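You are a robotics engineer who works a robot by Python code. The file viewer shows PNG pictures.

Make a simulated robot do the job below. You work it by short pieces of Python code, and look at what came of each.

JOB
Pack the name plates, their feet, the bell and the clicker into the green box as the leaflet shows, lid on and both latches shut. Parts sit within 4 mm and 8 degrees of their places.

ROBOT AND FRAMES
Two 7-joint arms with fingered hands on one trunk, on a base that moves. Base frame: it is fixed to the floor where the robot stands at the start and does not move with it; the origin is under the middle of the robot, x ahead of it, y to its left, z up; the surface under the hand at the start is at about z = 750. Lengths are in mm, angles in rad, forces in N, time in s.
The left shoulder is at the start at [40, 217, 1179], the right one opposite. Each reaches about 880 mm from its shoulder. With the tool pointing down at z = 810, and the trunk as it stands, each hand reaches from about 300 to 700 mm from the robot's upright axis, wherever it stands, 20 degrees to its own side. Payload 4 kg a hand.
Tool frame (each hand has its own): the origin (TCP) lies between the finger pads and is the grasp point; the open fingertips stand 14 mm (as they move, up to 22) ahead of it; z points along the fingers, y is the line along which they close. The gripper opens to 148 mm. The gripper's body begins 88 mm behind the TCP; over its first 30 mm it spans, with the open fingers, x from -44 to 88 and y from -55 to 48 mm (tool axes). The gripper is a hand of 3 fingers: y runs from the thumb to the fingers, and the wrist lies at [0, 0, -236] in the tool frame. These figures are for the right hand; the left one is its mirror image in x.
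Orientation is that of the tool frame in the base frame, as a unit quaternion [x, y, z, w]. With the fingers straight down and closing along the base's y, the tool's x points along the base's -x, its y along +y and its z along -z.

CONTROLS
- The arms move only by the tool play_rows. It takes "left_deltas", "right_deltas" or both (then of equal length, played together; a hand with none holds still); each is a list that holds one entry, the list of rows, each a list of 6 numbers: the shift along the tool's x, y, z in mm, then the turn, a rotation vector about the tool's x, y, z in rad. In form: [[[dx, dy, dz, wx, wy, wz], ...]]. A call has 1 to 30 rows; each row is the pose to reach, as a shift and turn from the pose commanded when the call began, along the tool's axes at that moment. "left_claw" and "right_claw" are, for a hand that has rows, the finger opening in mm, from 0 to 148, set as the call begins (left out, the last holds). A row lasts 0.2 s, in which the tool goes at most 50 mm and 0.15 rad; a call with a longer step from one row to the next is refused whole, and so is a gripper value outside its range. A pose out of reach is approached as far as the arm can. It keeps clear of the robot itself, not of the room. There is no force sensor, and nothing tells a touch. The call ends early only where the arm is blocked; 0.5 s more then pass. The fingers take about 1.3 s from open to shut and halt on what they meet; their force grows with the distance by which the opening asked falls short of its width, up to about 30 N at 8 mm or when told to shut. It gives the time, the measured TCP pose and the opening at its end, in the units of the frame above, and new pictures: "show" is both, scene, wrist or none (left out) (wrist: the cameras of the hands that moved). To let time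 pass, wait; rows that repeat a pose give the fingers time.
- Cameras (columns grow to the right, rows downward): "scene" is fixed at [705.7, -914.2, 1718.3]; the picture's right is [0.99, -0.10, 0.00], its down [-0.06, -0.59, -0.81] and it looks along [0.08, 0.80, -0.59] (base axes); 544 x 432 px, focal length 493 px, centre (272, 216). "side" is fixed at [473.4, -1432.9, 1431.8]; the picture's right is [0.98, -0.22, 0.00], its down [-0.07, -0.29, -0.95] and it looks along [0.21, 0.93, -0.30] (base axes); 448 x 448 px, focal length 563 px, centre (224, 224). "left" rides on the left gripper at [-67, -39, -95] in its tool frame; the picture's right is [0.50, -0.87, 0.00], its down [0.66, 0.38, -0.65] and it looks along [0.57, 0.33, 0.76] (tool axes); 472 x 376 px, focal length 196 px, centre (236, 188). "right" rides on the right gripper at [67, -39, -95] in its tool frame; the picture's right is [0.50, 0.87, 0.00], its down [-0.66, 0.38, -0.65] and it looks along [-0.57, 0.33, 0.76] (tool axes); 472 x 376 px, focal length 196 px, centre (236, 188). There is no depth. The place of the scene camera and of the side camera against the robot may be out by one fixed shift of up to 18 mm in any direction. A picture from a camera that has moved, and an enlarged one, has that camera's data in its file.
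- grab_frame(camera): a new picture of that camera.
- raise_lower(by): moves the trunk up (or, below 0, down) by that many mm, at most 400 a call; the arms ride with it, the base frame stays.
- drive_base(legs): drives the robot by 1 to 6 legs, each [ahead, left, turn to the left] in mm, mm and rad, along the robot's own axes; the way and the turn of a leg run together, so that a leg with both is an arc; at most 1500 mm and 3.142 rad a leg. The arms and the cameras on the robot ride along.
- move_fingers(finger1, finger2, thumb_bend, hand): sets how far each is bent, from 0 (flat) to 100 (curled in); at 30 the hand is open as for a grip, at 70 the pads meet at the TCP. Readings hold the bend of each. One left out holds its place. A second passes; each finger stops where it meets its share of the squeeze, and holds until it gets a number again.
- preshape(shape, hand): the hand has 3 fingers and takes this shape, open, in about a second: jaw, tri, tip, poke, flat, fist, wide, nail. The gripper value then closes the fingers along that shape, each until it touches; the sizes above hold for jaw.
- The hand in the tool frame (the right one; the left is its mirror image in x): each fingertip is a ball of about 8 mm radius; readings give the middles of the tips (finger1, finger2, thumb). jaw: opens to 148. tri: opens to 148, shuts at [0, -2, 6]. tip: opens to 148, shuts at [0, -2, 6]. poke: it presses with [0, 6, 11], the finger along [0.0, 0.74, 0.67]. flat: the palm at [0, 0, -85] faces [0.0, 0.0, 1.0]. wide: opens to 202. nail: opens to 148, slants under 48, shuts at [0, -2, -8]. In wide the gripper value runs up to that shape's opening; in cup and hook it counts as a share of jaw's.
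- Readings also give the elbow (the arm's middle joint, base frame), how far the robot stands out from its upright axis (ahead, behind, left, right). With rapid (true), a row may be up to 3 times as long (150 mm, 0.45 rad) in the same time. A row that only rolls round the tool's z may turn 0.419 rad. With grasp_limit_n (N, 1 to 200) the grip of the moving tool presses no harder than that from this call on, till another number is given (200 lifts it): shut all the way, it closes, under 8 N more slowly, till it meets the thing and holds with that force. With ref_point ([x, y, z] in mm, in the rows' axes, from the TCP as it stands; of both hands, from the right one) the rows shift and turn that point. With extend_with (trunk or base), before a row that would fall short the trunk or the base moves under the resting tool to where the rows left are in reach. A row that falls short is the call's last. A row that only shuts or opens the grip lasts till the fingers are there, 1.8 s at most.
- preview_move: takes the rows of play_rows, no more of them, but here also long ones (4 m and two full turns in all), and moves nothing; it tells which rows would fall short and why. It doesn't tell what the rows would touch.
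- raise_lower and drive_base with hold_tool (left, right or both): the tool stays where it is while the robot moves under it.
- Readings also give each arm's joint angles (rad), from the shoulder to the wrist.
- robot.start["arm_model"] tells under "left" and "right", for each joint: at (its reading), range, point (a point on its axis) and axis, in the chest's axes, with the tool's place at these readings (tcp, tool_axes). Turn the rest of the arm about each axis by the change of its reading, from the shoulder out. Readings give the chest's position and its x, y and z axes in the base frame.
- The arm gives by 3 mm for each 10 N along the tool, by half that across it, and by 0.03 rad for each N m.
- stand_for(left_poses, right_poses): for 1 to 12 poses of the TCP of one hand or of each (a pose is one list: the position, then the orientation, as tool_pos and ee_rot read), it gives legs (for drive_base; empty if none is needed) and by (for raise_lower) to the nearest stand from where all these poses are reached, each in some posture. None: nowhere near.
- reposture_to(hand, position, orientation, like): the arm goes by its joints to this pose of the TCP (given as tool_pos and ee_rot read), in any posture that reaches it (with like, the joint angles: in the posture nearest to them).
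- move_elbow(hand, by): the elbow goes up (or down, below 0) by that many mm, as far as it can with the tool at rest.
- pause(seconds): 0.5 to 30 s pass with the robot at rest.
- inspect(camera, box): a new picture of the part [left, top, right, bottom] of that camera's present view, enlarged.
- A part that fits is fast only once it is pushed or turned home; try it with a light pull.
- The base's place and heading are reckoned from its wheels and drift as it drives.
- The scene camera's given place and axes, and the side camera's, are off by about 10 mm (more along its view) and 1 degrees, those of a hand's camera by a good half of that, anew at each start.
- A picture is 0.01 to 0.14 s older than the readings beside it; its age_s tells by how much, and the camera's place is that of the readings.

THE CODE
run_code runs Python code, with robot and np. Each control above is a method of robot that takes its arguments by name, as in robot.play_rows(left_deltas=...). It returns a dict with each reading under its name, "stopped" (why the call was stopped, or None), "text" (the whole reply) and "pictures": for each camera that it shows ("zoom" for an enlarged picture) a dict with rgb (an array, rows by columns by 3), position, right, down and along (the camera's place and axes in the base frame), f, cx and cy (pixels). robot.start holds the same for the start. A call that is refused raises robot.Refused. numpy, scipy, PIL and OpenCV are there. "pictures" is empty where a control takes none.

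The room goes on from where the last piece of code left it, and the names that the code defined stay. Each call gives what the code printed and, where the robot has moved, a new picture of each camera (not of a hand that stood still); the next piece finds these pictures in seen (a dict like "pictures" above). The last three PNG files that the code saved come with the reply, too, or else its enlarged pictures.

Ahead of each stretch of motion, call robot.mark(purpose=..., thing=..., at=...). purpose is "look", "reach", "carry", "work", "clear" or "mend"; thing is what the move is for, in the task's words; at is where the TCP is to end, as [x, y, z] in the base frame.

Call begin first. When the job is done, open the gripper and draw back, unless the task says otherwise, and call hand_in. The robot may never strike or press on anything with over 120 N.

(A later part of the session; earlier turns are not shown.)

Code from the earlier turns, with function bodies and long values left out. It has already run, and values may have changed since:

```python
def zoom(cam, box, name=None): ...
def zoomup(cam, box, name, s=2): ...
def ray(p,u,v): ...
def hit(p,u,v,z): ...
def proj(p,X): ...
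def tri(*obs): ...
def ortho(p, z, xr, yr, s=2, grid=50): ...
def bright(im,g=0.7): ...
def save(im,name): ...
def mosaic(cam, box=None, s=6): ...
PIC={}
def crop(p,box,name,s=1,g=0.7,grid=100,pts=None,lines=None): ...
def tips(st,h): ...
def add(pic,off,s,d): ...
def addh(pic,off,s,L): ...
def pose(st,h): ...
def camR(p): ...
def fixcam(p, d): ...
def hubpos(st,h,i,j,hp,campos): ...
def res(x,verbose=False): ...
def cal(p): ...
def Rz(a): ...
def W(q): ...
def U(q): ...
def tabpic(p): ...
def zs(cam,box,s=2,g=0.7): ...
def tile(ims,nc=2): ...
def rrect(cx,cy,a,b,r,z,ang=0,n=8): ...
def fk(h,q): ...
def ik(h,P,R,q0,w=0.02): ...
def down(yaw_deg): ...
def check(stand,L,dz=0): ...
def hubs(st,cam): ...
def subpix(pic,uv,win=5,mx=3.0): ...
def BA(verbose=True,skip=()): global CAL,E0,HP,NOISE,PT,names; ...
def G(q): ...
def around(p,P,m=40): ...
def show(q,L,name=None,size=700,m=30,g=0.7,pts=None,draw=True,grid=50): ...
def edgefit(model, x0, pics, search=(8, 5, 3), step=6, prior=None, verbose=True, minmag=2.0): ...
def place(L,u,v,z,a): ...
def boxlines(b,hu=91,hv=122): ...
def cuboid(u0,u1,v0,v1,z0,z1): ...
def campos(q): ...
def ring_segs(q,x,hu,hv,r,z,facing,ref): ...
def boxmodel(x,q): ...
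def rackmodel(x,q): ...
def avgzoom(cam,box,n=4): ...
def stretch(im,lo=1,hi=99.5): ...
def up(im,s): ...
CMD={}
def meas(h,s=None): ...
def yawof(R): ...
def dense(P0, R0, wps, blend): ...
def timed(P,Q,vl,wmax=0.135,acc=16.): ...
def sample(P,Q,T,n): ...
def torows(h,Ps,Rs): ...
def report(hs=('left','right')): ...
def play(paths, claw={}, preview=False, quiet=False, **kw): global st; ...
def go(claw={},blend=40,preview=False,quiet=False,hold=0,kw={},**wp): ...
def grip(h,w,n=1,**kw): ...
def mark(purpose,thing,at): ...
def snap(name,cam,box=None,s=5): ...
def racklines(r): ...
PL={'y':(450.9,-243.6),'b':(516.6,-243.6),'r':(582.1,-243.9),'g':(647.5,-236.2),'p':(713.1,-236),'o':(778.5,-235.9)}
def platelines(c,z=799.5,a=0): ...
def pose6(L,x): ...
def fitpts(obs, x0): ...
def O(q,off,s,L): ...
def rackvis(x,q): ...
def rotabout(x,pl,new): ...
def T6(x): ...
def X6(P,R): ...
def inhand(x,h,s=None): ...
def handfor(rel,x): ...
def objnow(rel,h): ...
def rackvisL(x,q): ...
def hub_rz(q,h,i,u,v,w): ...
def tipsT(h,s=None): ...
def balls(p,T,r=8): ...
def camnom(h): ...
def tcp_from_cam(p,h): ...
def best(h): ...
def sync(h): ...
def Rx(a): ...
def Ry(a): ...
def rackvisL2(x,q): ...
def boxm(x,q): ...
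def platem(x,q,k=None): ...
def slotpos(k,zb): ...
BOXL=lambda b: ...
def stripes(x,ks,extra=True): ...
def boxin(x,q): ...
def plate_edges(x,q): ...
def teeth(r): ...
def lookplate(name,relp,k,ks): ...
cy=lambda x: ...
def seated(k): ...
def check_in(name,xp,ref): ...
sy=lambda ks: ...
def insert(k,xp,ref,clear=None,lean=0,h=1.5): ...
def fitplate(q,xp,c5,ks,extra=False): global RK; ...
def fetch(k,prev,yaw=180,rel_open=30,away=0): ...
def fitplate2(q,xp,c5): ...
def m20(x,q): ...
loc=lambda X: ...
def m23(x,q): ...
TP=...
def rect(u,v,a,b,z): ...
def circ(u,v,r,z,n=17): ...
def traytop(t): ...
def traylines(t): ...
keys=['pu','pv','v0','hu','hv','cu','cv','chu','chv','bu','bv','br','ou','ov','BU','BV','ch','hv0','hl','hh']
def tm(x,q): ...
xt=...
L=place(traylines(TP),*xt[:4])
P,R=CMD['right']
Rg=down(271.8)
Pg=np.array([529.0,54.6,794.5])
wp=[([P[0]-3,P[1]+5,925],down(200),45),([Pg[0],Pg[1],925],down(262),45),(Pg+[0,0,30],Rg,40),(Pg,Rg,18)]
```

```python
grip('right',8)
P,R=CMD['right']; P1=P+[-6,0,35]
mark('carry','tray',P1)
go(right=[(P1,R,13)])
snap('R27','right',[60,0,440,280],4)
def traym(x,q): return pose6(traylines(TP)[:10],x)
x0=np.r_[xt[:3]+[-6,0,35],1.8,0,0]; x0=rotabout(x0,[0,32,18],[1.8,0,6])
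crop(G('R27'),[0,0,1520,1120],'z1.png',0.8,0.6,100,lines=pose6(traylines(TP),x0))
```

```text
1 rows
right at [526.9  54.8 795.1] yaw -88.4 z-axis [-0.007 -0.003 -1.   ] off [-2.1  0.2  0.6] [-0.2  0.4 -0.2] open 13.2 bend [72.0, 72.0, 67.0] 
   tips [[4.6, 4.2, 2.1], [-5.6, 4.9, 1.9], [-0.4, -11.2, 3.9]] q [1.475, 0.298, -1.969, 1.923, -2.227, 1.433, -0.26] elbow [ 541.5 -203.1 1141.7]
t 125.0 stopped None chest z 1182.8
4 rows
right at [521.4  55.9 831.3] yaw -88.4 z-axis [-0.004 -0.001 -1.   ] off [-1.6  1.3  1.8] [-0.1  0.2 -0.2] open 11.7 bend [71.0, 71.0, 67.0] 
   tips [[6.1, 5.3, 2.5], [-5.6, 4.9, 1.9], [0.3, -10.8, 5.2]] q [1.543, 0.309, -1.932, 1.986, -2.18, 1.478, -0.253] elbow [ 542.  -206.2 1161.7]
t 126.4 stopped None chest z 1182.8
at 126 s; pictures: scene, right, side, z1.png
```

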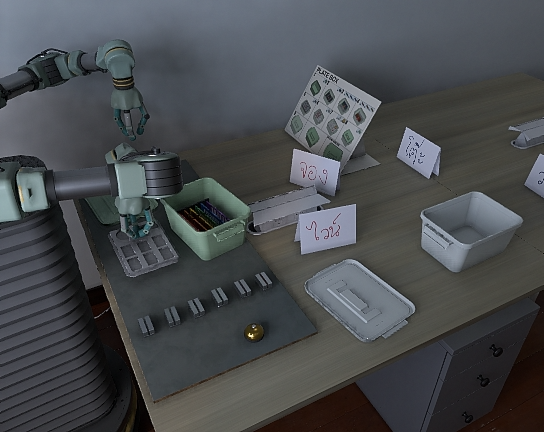

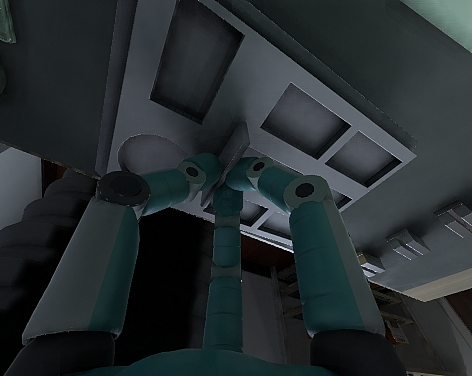

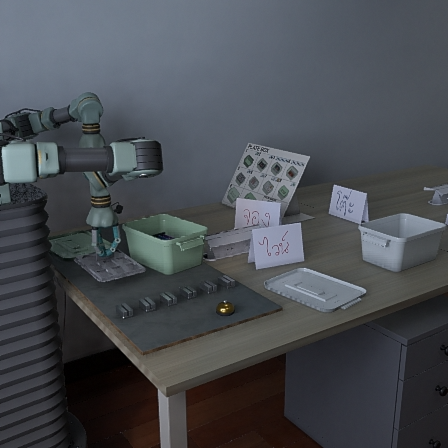

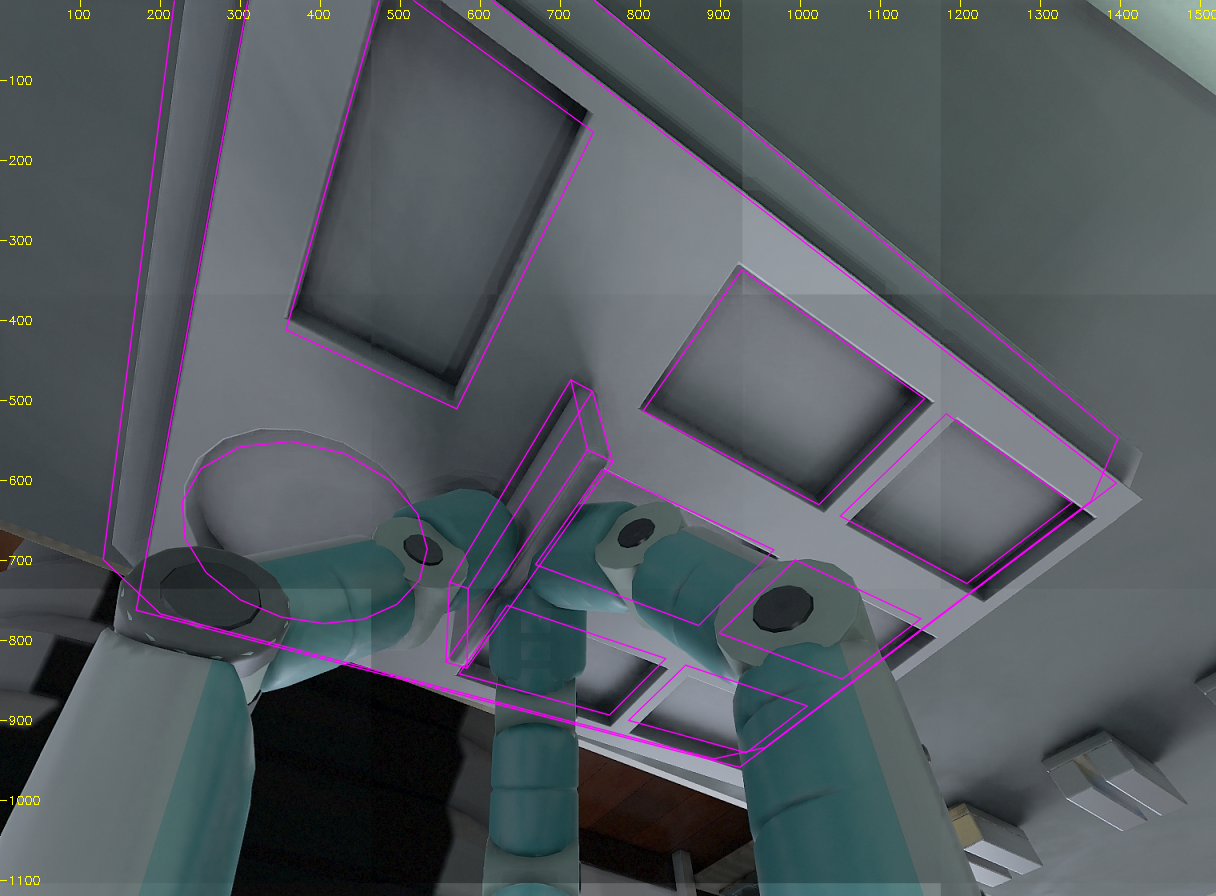

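```python
def traym(x,q): return pose6(traytop(TP)+[rect(0,0,TP['ou'],TP['ov'],0)],x)
x0=rotabout(x0,[0,32,18],[1.8,0,3.2])
x27=edgefit(traym,x0,['R27'],search=(14,8,4,3),step=8)
snap('S27','scene',[150,165,265,270],6); snap('D27','side',[115,205,215,280],6)
BOX=[722,35,883.7,10]
xbs=edgefit(boxm,[722,35,10],['S27','D27'],search=(6,4,3))
crop(G('S27'),[0,0,690,630],'z1.png',1.6,0.5,100,lines=BOXL(xbs))
P,R=tcp_from_cam(PIC['R27'],'right'); p,r=T6(x27); relT=(R.T@(p-P),R.T@r)
BX=xbs-[0.8,2.5,0]
Pt,Rt=handfor(relT,[BX[0],BX[1],912,BX[2]+180,0,0]); print(Pt,yawof(Rt),Rt[:,2])
CMD['right']=best('right'); P,R=CMD['right']
wp=[([P[0]-4,P[1],965],R,35),([640,30,975],down(188),45),([Pt[0],Pt[1],965],Rt,40),(Pt,Rt,20)]
go(right=wp,blend=[35,60,20],preview=True)
```

```text
fit [524.93  29.77 804.9    1.98   0.39   1.69] [('R27', 781, 1035, 0.55)]
fit [722.13  35.68  10.01] [('S27', 285, 311, 0.13), ('D27', 257, 258, 0.46)]
[727.6   7.3 937.1] 99.49124588181527 [-0.  0. -1.]
every row is in reach
right fingertips at the last pose, as now bent (base frame): [[582.0, 254.0, 969.0], [576.0, 264.0, 970.0], [593.0, 267.0, 967.0]]
every row is in reach
right fingertips at the last pose, as now bent (base frame): [[666.0, 275.0, 934.0], [676.0, 281.0, 935.0], [680.0, 265.0, 931.0]]
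at 126 s; pictures: scene, side, z1.png
```

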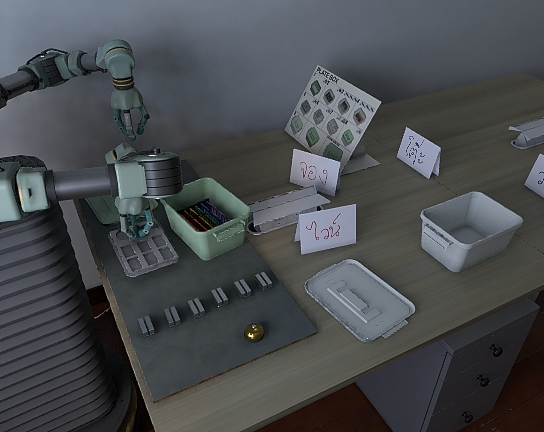

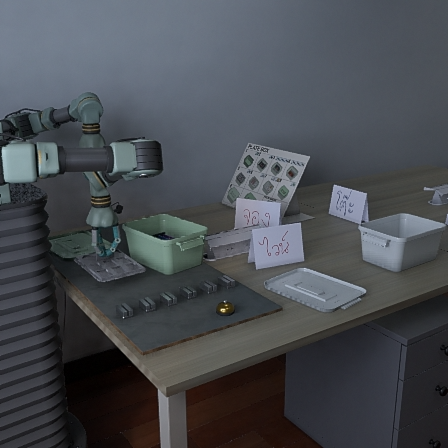

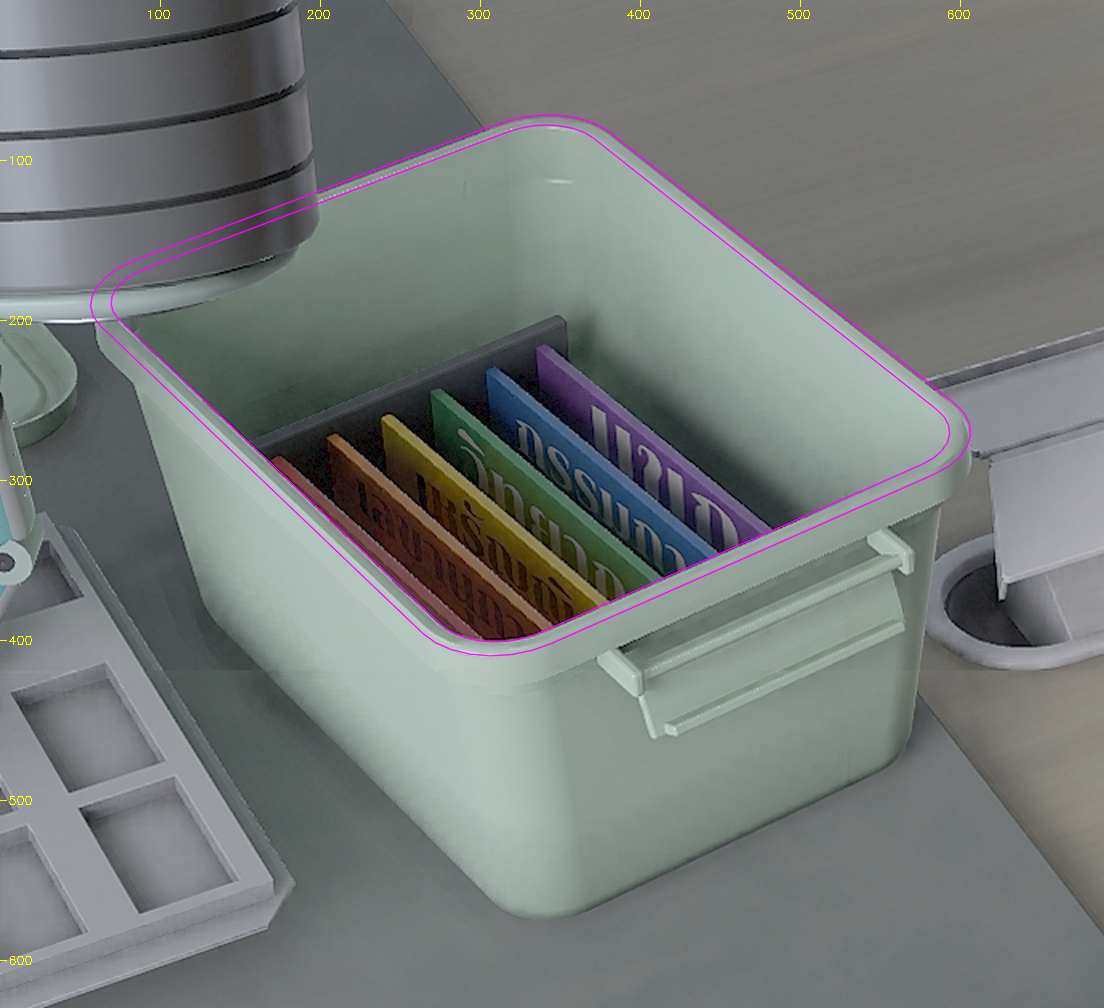

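```python
timed.__defaults__=(0.143,18.)
Pt=Pt+[0,0,0]
wp=[([P[0]-4,P[1],960],R,46),([640,30,965],down(186),46),([Pt[0],Pt[1],Pt[2]+4],Rt,46)]
D=dense(*CMD['right'],wp,[30,60]); print(timed(*D)[-1])
mark('carry','tray',wp[-1][0])
go(right=wp,blend=[30,60])
snap('R28','right',[0,0,472,300],4)
P,R=tcp_from_cam(PIC['R28'],'right'); x0=X6(P+R@relT[0],R@relT[1]); print(x0)
crop(G('R28'),[0,0,1888,1200],'z1.png',0.75,0.6,100,lines=pose6(traylines(TP),x0)+[(l,(0,255,255)) for l in BOXL(BX)])
snap('S28','scene',[150,155,265,270],6)
```

```text
25.575598296309128
26 rows
right at [729.5   7.9 941.2] yaw 99.6 z-axis [-0.005  0.031 -1.   ] off [2.  0.6 0.1] [ 0.  -0.1  0.1] open 11.1 bend [71.0, 71.0, 67.0] 
   tips [[6.1, 5.3, 2.5], [-5.3, 4.6, 2.6], [-0.4, -12.4, 5.3]] q [1.546, 0.328, -1.548, 1.236, -2.183, 1.887, 1.766] elbow [ 541.7 -212.3 1177.7]
t 132.1 stopped None chest z 1185.7
[ 722.5   33.2  915.3 -169.9    0.1    0.2]
at 132 s; pictures: scene, right, side, z1.png
```

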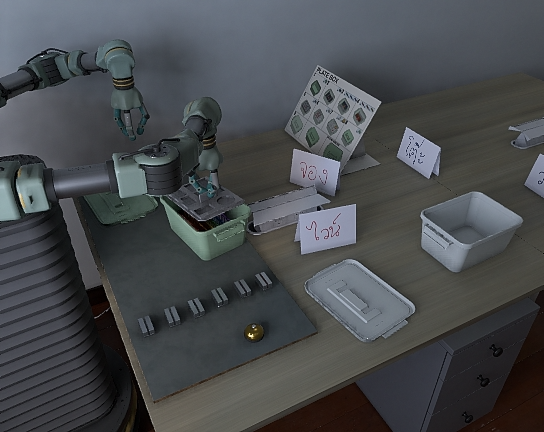

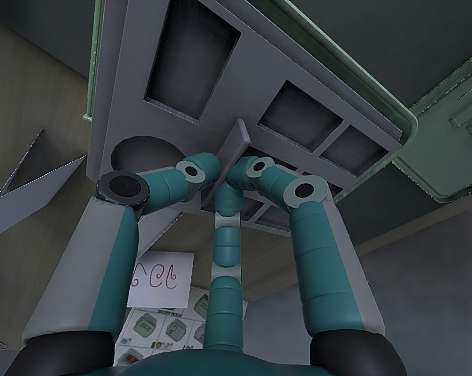

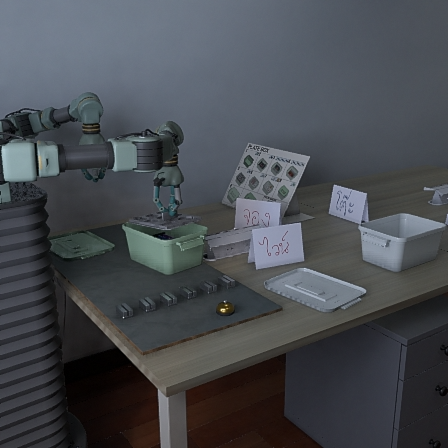

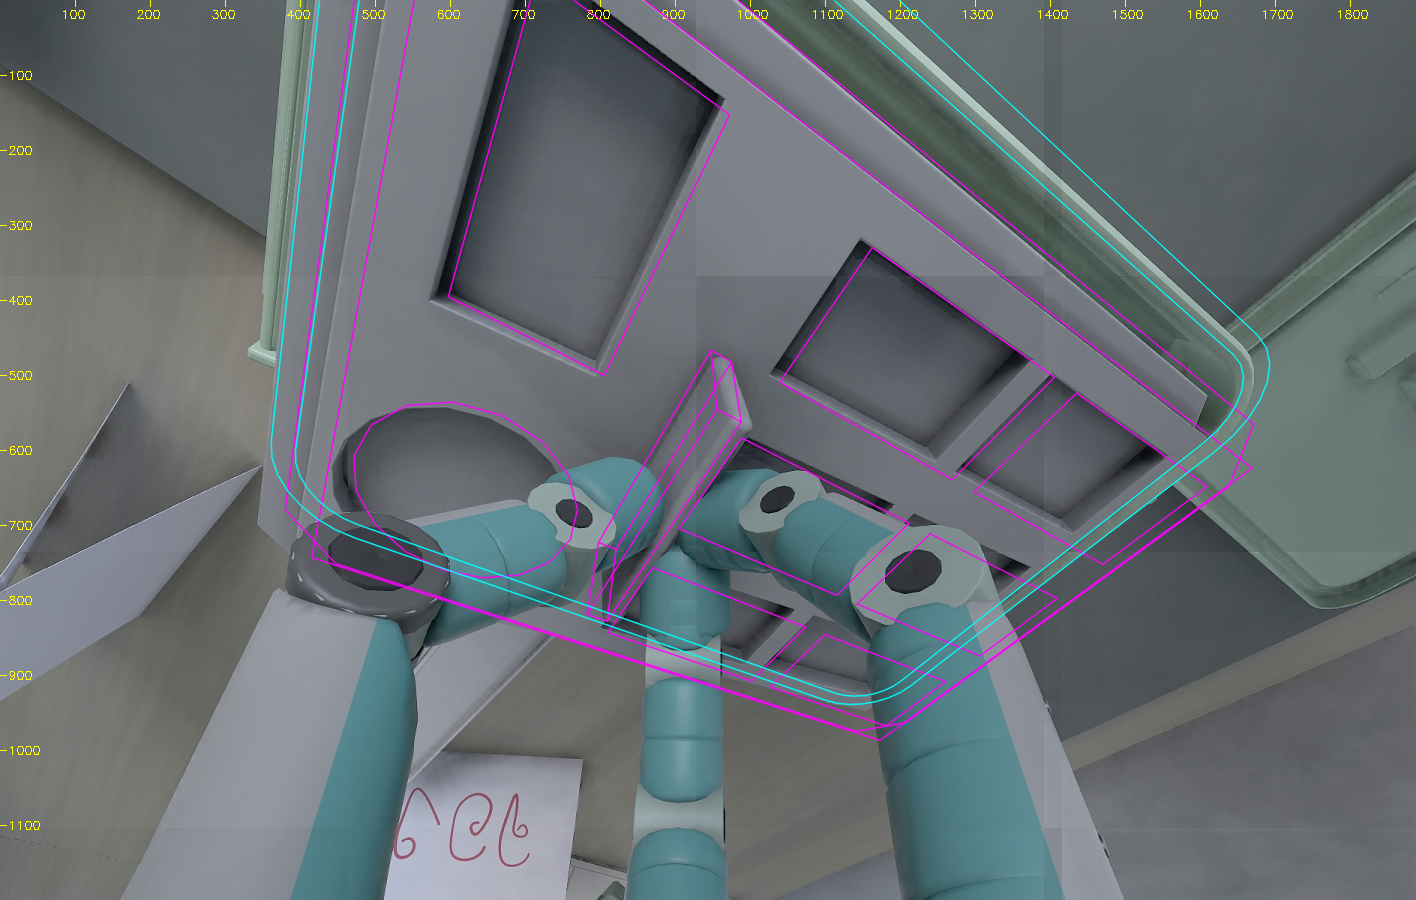

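```python
x0=rotabout(x0,[0,32,18],[x0[3]+0.5,0,5])
x28=edgefit(traym,x0,['R28'],search=(20,12,6,4,3),step=8)
print('static',edgefit(boxm,xbs,['S28'],search=(5,3)))
def boxpart(x,q):
    return place([np.array([[-92,-60,-.6],[-92,96,-.6]]),rrect(0,0,92,122.3,26,-.6,n=6)[6:12]],x[0],x[1],883.7,x[2])
xb28=edgefit(boxpart,BX+[3,0,0],['R28'],search=(14,8,4),prior=[4,4,1])
crop(G('R28'),[0,0,1888,1200],'z1.png',0.75,0.6,100,lines=pose6(traylines(TP),x28)+[(l,(0,255,255)) for l in BOXL(xb28)])
show('S28',pose6(traylines(TP),x28)+[(l,(0,255,255)) for l in BOXL(xbs)],'z2.png',size=1000)
print(tcp_from_cam(PIC['R28'],'right')[0],CMD['right'][0])
```

```text
fit [ 723.14   30.86  911.88 -170.      0.59    5.83] [('R28', 783, 1016, 0.46)]
fit [722.18  35.76   9.96] [('S28', 261, 312, 0.3)]
static [722.2  35.8  10. ]
fit [723.77  34.39   9.87] [('R28', 79, 88, 0.1)]
[728.7   7.4 940.5] [727.6   7.3 941.1]
at 132 s; pictures: z1.png, z2.png
```

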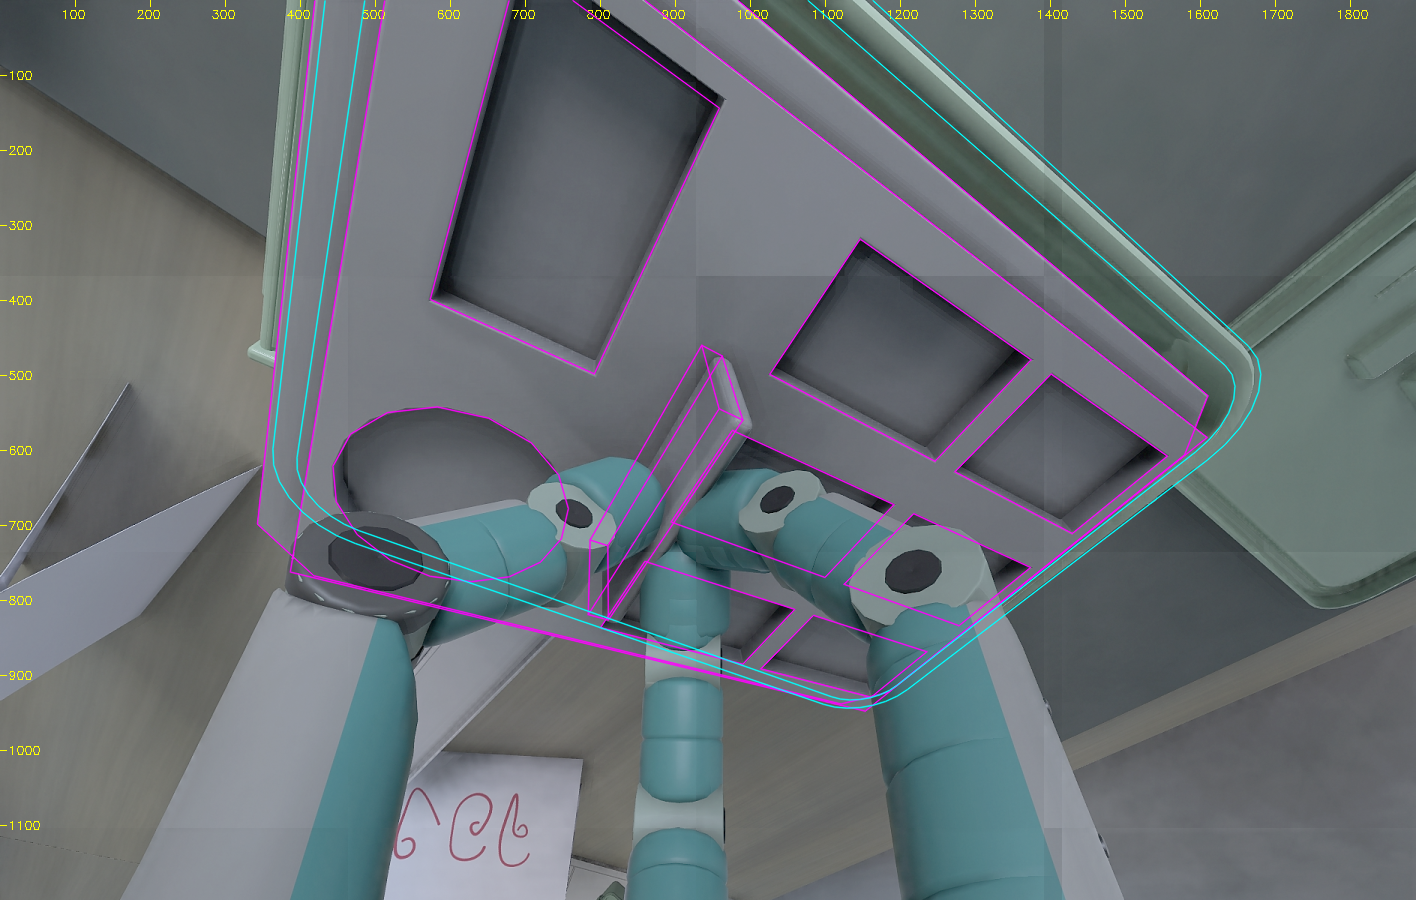

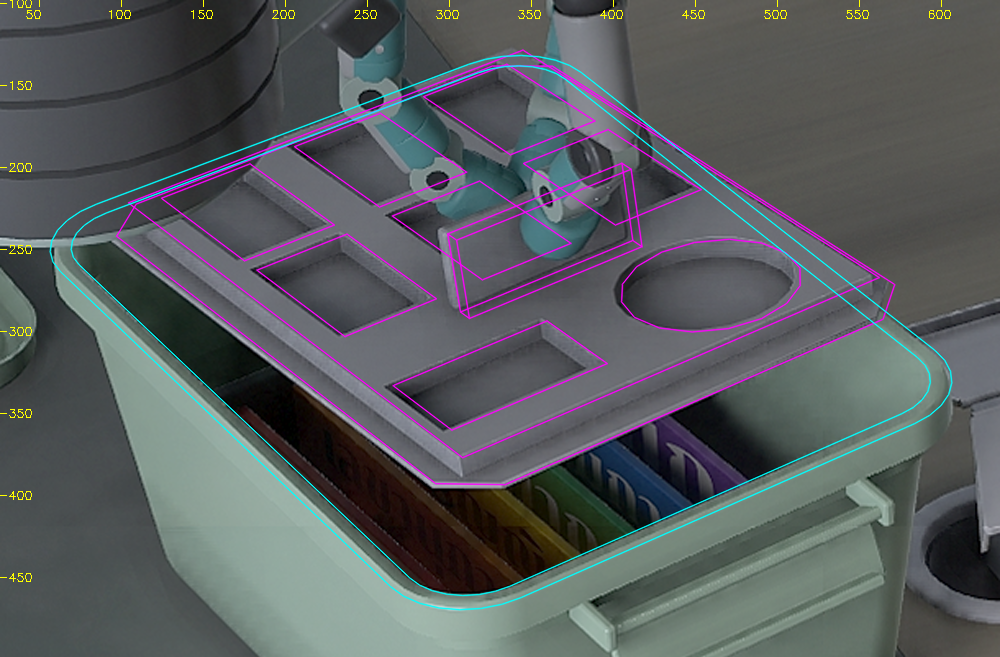

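```python
P,R=tcp_from_cam(PIC['R28'],'right'); p,r=T6(x28); relT=(R.T@(p-P),R.T@r)
CMD['right']=(P-[0.5,0,0],best('right')[1])
c=xb28
wp=[(*handfor(relT,[c[0],c[1],z,190.2,0,roll]),v) for z,roll,v in [(902,1,14),(862,0,16),(842,0,7)]]
mark('carry','tray',wp[-1][0])
go(right=wp,blend=4)
snap('R29','right',[0,0,472,300],4); snap('S29','scene',[150,155,265,270],6)
P,R=tcp_from_cam(PIC['R29'],'right'); x0=X6(P+R@relT[0],R@relT[1]); print(x0)
x29=edgefit(traym,x0,['R29'],search=(14,8,4,3),step=8)
crop(G('R29'),[0,0,1888,1200],'z1.png',0.75,0.6,100,lines=pose6(traylines(TP),x29))
print('static',edgefit(boxm,xbs,['S29'],search=(5,3)))
```

```text
8 rows
right at [730.3   7.9 869.2] yaw 99.9 z-axis [-0.03   0.121 -0.992] off [ 0.1 -0.3  1.2] [-0.2 -0.2  0. ] open 11.1 bend [71.0, 71.0, 67.0] 
   tips [[6.1, 5.3, 2.5], [-5.3, 4.6, 2.6], [-0.4, -12.4, 5.3]] q [1.391, 0.347, -1.494, 1.185, -2.168, 1.731, 1.752] elbow [ 532.9 -218.1 1124.7]
t 134.1 stopped None chest z 1185.7
[ 723.    34.4  842.2 -169.8    0.1    0.2]
fit [ 722.9    34.49  842.04 -169.79   -0.06    0.47] [('R29', 796, 1015, 0.47)]
fit [722.21  35.76   9.98] [('S29', 226, 312, 0.21)]
static [722.2  35.8  10. ]
at 134 s; pictures: scene, right, side, z1.png
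```

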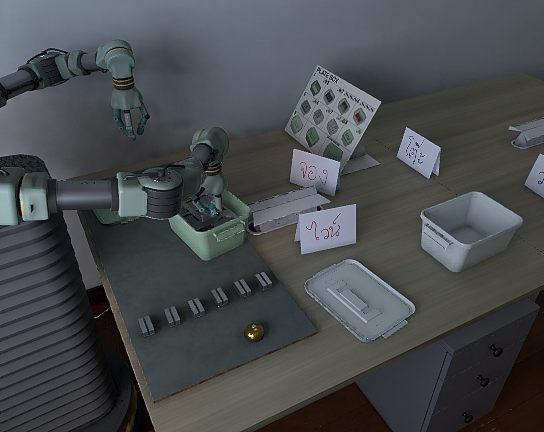

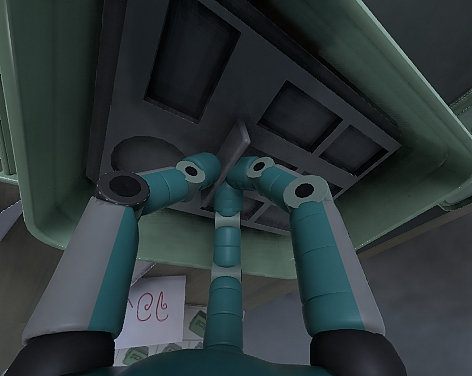

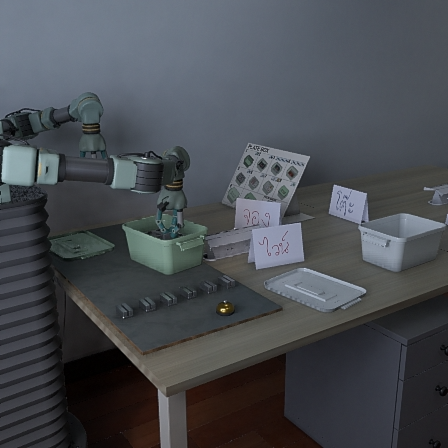

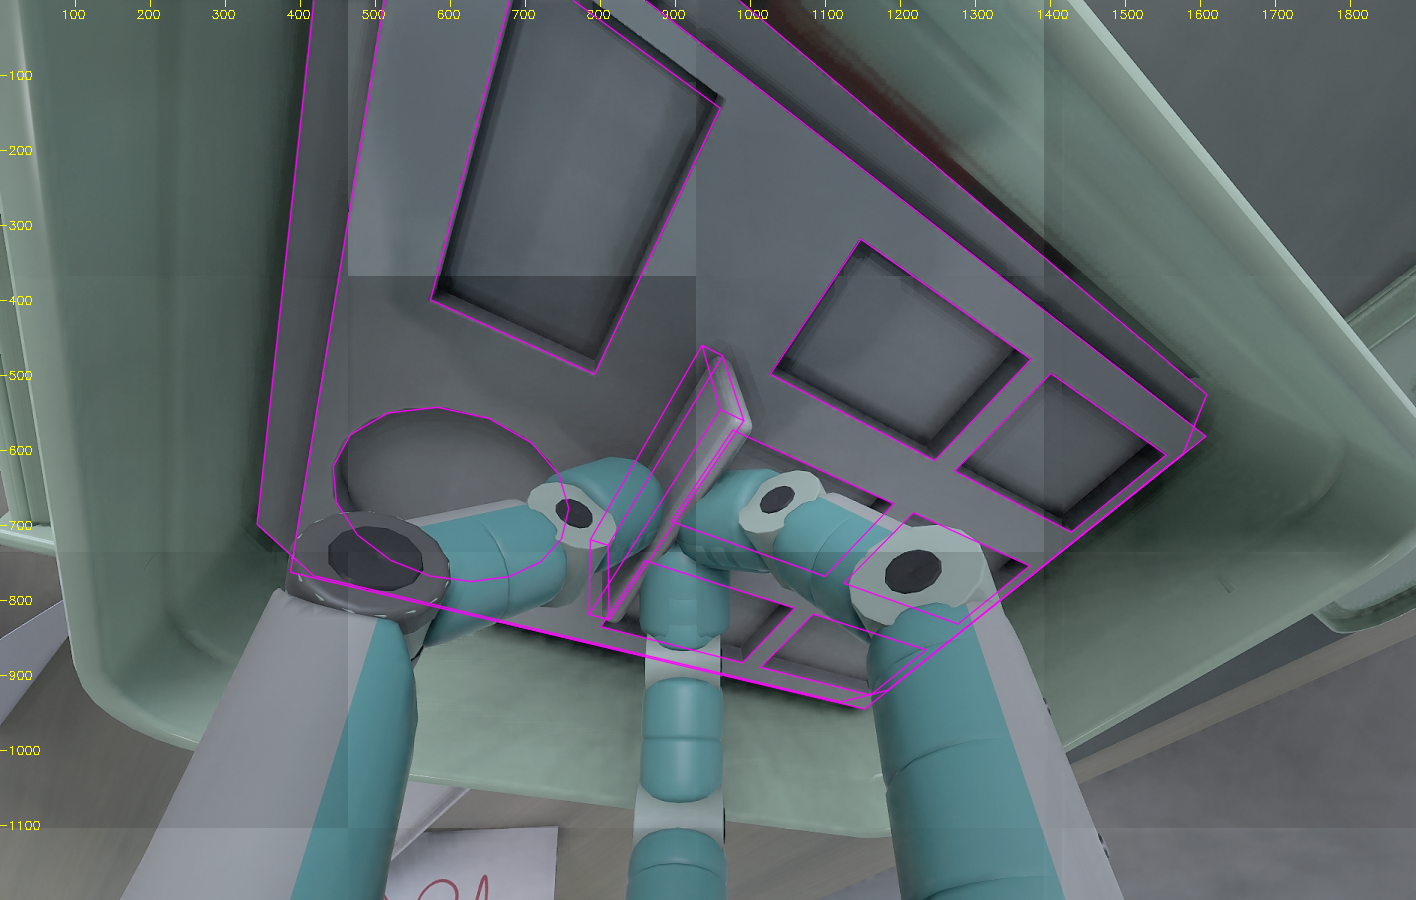

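```python
mark('clear','tray',CMD['right'][0]+[0,0,60])
grip('right',26,quiet=True)
snap('R30','right',[0,0,472,300],4)
x30=edgefit(traym,x29,['R30'],search=(10,6,3),step=8)
snap('S30','scene',[125,260,290,350],6); snap('D30','side',[105,265,250,330],6)
def footlines(f,a=14,b=24.5,h=20,hb=5,sl=2.5):
    return place(cuboid(-a,a,-b,b,0,hb)+cuboid(-a,-sl,-b,b,hb,h)+cuboid(sl,a,-b,b,hb,h),f[0],f[1],761.3,f[2] if len(f)>2 else 0)
L=sum([footlines(PL[k]) for k in PL],[])
show('S30',L,'z1.png',size=1500,m=20); show('D30',L,'z2.png',size=1500,m=20)
show('S30',L,'z3.png',size=1500,m=20,draw=False)
```

```text
fit [ 722.8    33.53  841.63 -170.17   -0.04   -0.11] [('R30', 789, 1010, 0.4)]
at 135 s; pictures: scene, right, side, z1.png, z2.png, z3.png
```

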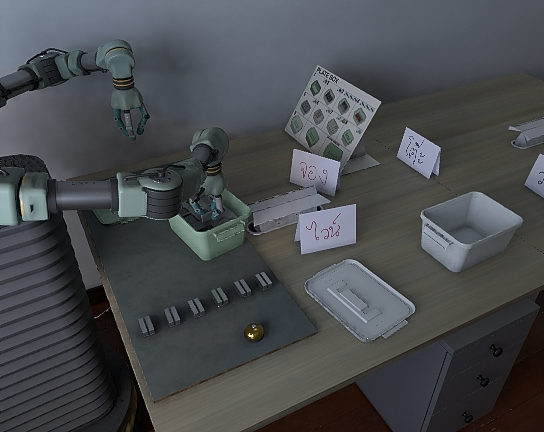

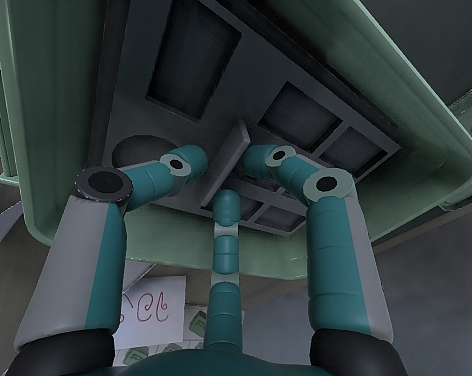

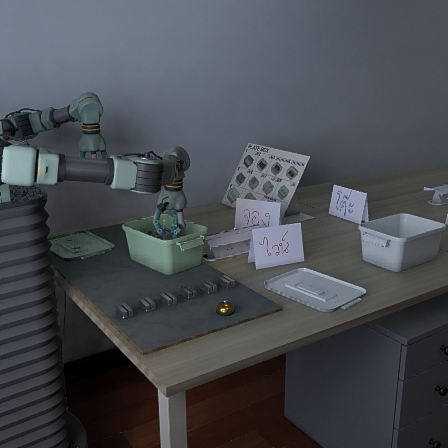

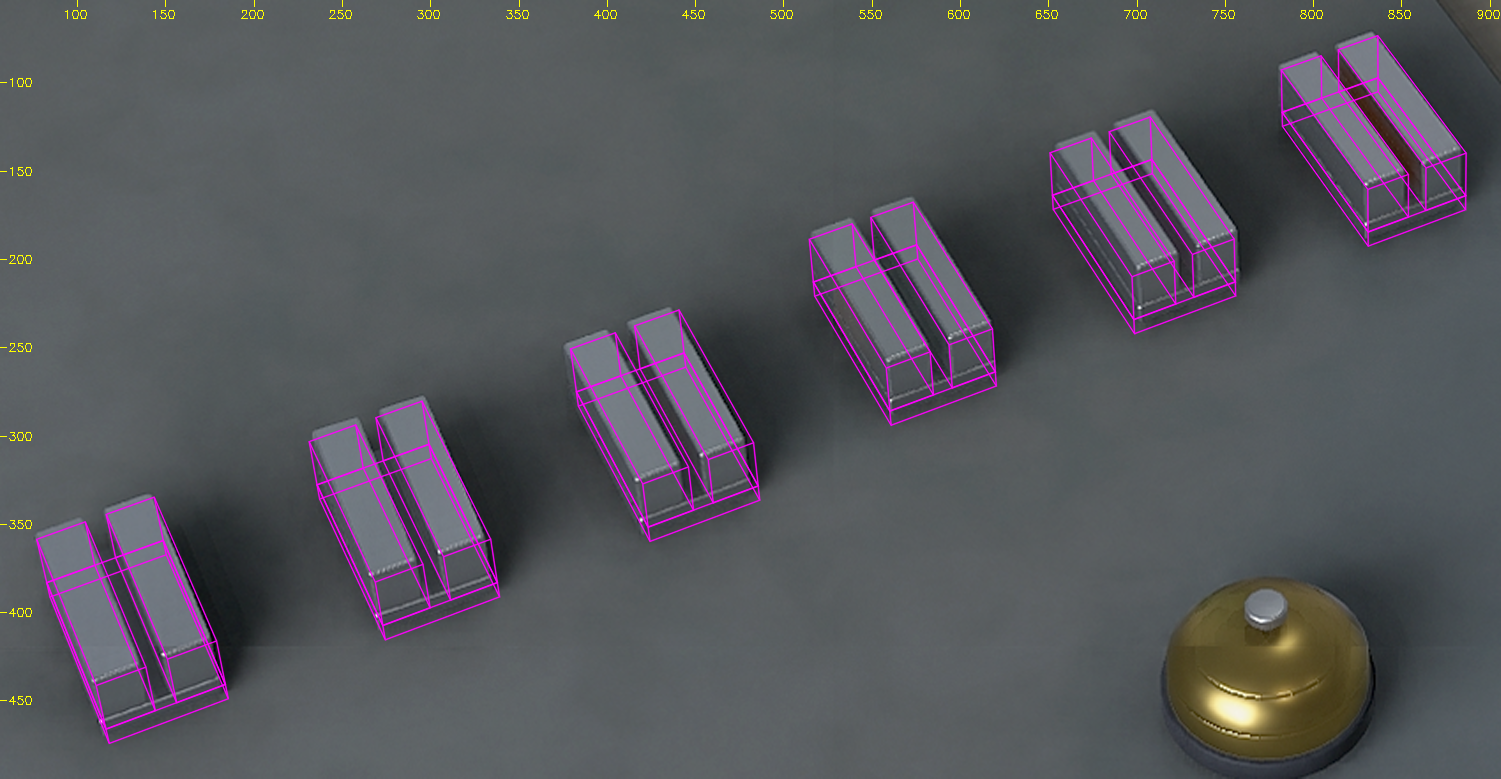

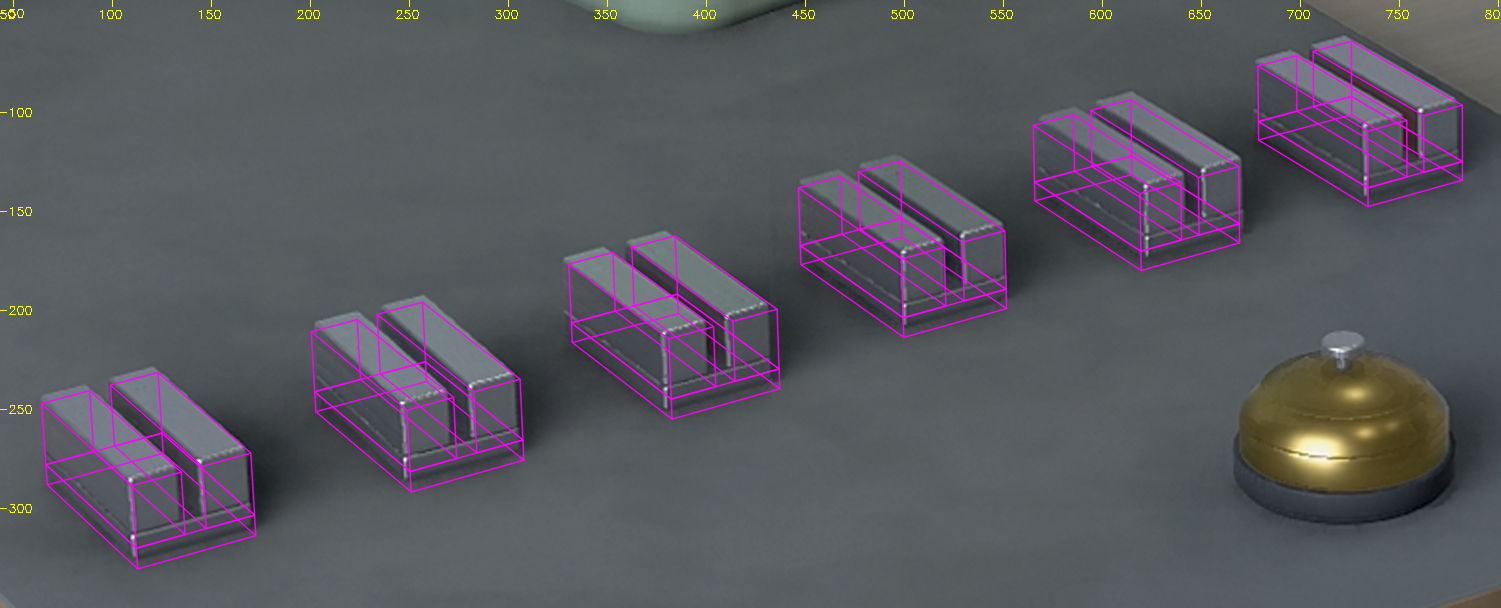

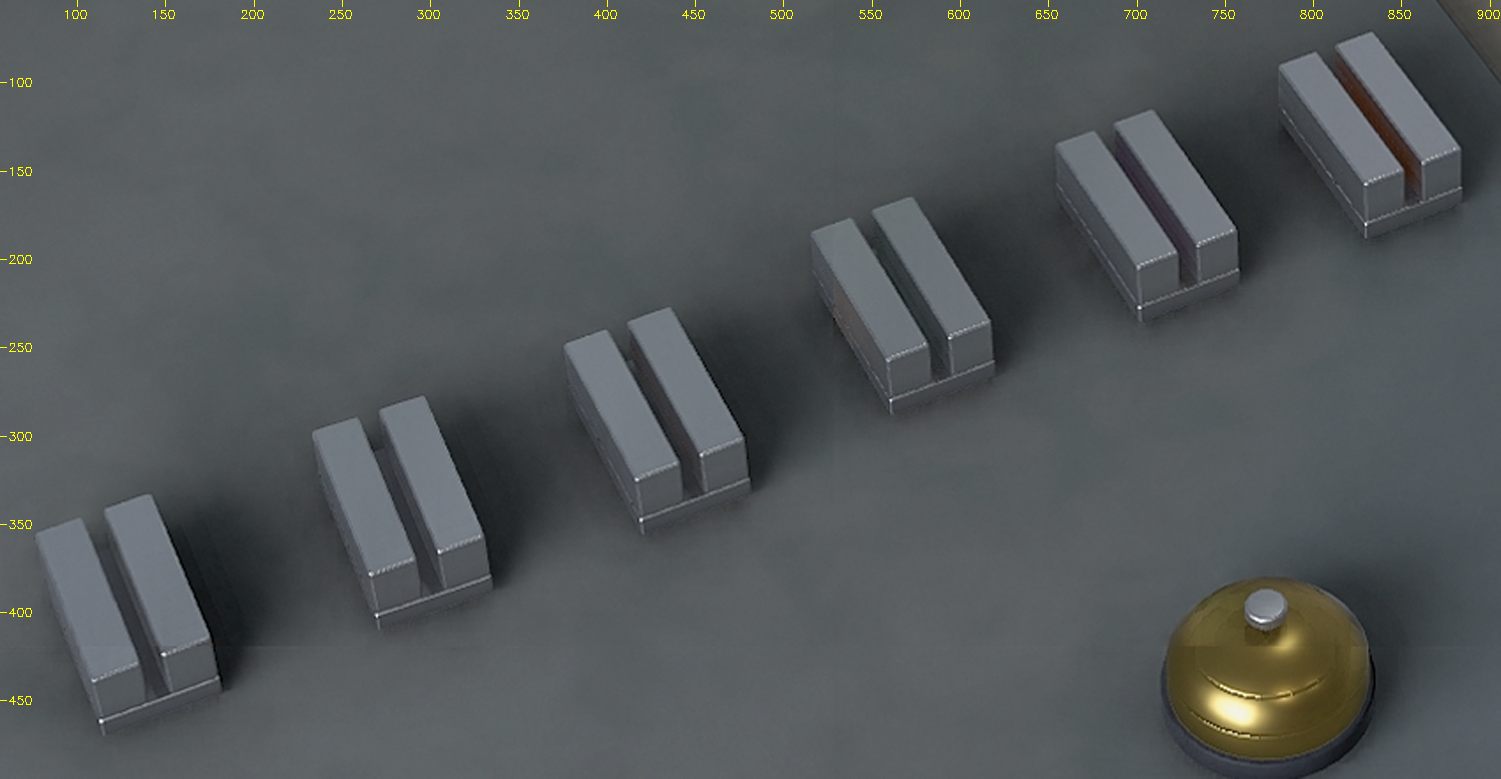

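```python
import inspect as _i
pS=robot.grab_frame(camera='scene')['pictures']['scene']
pD=robot.grab_frame(camera='side')['pictures']['side']
print(PIC['S30']['rgb'].shape, PIC['S30']['cx'],PIC['S30']['cy'],PIC['S30']['f'], PIC['Sfull']['rgb'].shape,PIC['Sfull']['f'])
snap('S31','scene',[120,120,460,340],4)
snap('L31','left',None,3)
crop(G('S31'),[0,0,1360,880],'a.png',1,0.7)
crop(G('L31'),[0,0,1416,1128],'b.png',0.8,0.7)
```

```text
(540, 990, 3) 882.0 -264.0 2956.2 (864, 1088, 3) 985.4
at 135 s; pictures: a.png, b.png
```

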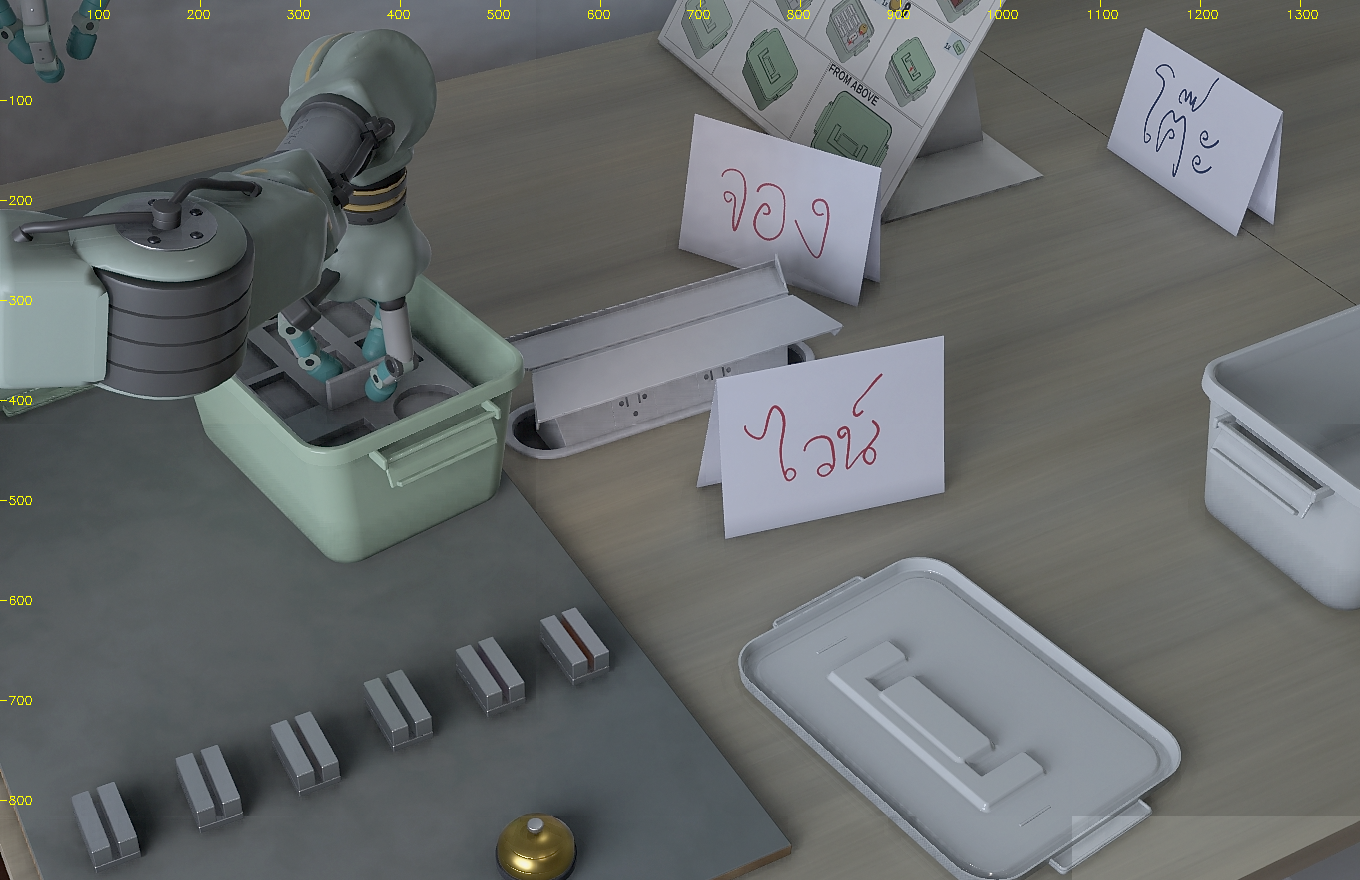

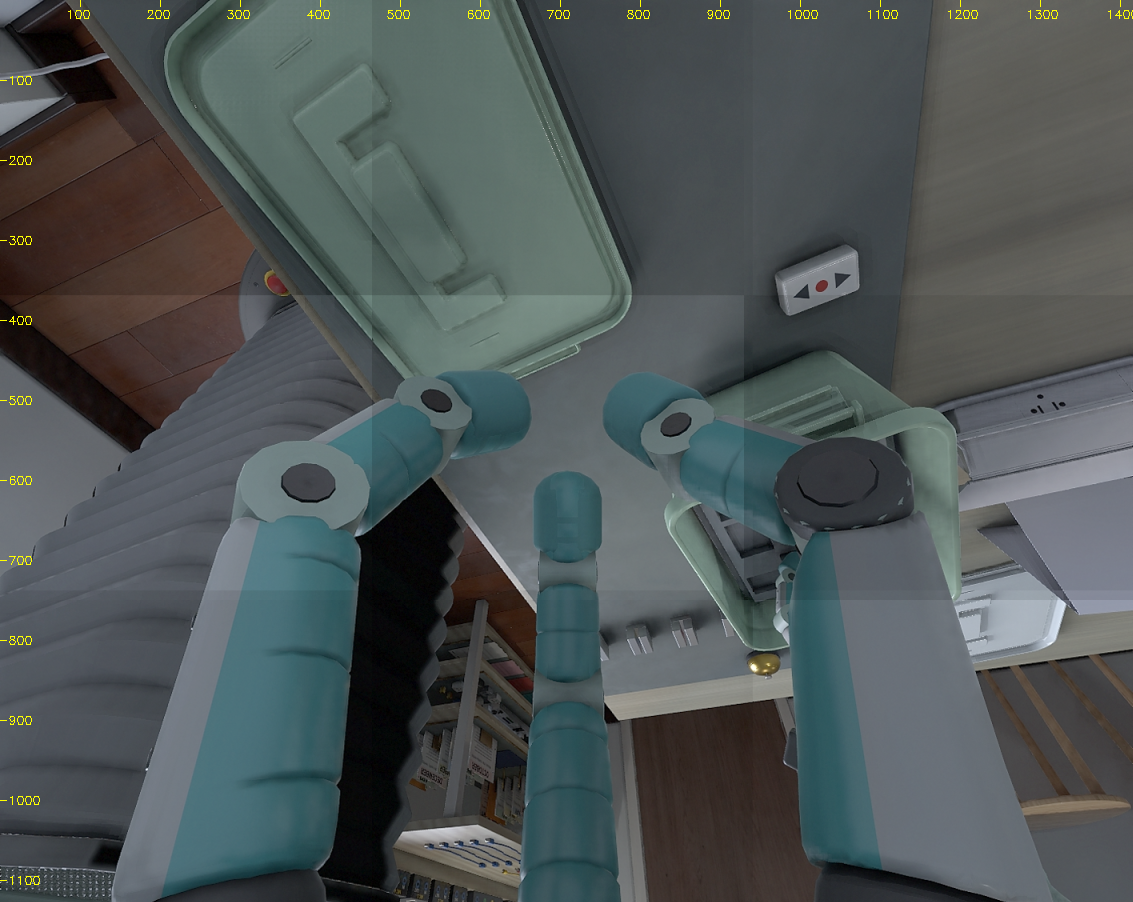

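```python
snap('LF','scene',[275,40,385,180],6)
crop(G('LF'),[0,0,660,840],'a.png',1.6,0.7,0)
snap('LFD','side',[190,110,350,270],6)
crop(G('LFD'),[0,0,960,960],'b.png',1.1,0.7,0)
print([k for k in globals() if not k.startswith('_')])
```

```text
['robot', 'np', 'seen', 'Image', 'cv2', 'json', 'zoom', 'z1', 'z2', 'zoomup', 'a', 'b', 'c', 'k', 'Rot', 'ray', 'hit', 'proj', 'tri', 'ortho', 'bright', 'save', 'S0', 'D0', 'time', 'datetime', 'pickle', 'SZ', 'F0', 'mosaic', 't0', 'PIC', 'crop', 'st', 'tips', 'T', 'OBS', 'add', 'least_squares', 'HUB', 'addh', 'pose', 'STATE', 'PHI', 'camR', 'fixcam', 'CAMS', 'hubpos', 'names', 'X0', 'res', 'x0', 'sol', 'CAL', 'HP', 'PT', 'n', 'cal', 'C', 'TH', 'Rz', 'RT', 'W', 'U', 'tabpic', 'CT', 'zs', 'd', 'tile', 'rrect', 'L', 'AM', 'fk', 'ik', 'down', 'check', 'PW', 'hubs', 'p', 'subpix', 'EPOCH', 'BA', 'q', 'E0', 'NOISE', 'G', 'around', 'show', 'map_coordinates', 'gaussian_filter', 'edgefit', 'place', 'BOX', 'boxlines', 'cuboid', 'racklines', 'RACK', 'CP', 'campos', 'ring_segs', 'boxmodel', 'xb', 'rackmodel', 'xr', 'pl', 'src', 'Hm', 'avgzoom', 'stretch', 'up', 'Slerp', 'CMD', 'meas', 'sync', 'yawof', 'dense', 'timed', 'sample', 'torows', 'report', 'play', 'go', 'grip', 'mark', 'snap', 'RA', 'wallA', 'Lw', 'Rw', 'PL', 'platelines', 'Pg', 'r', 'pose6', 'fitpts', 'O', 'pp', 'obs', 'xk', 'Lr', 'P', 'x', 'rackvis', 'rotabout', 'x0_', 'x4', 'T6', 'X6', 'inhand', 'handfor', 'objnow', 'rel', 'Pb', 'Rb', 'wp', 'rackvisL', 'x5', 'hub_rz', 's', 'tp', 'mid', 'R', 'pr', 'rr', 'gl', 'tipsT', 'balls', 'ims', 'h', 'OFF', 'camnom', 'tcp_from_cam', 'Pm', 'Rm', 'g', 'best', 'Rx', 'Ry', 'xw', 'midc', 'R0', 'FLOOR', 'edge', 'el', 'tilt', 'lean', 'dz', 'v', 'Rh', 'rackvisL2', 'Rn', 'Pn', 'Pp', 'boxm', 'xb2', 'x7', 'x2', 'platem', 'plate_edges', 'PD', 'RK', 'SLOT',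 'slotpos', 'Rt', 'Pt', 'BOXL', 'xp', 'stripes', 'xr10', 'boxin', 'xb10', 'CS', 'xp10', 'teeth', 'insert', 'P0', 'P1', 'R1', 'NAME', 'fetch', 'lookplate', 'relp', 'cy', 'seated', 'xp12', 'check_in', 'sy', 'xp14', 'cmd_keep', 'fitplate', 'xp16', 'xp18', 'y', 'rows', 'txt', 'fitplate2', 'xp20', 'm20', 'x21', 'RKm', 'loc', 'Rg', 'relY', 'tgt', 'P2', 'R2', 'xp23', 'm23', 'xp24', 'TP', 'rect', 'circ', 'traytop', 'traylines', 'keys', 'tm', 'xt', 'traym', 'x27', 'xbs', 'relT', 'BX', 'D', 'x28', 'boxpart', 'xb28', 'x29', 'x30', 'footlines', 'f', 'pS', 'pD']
at 135 s; pictures: a.png, b.png
```

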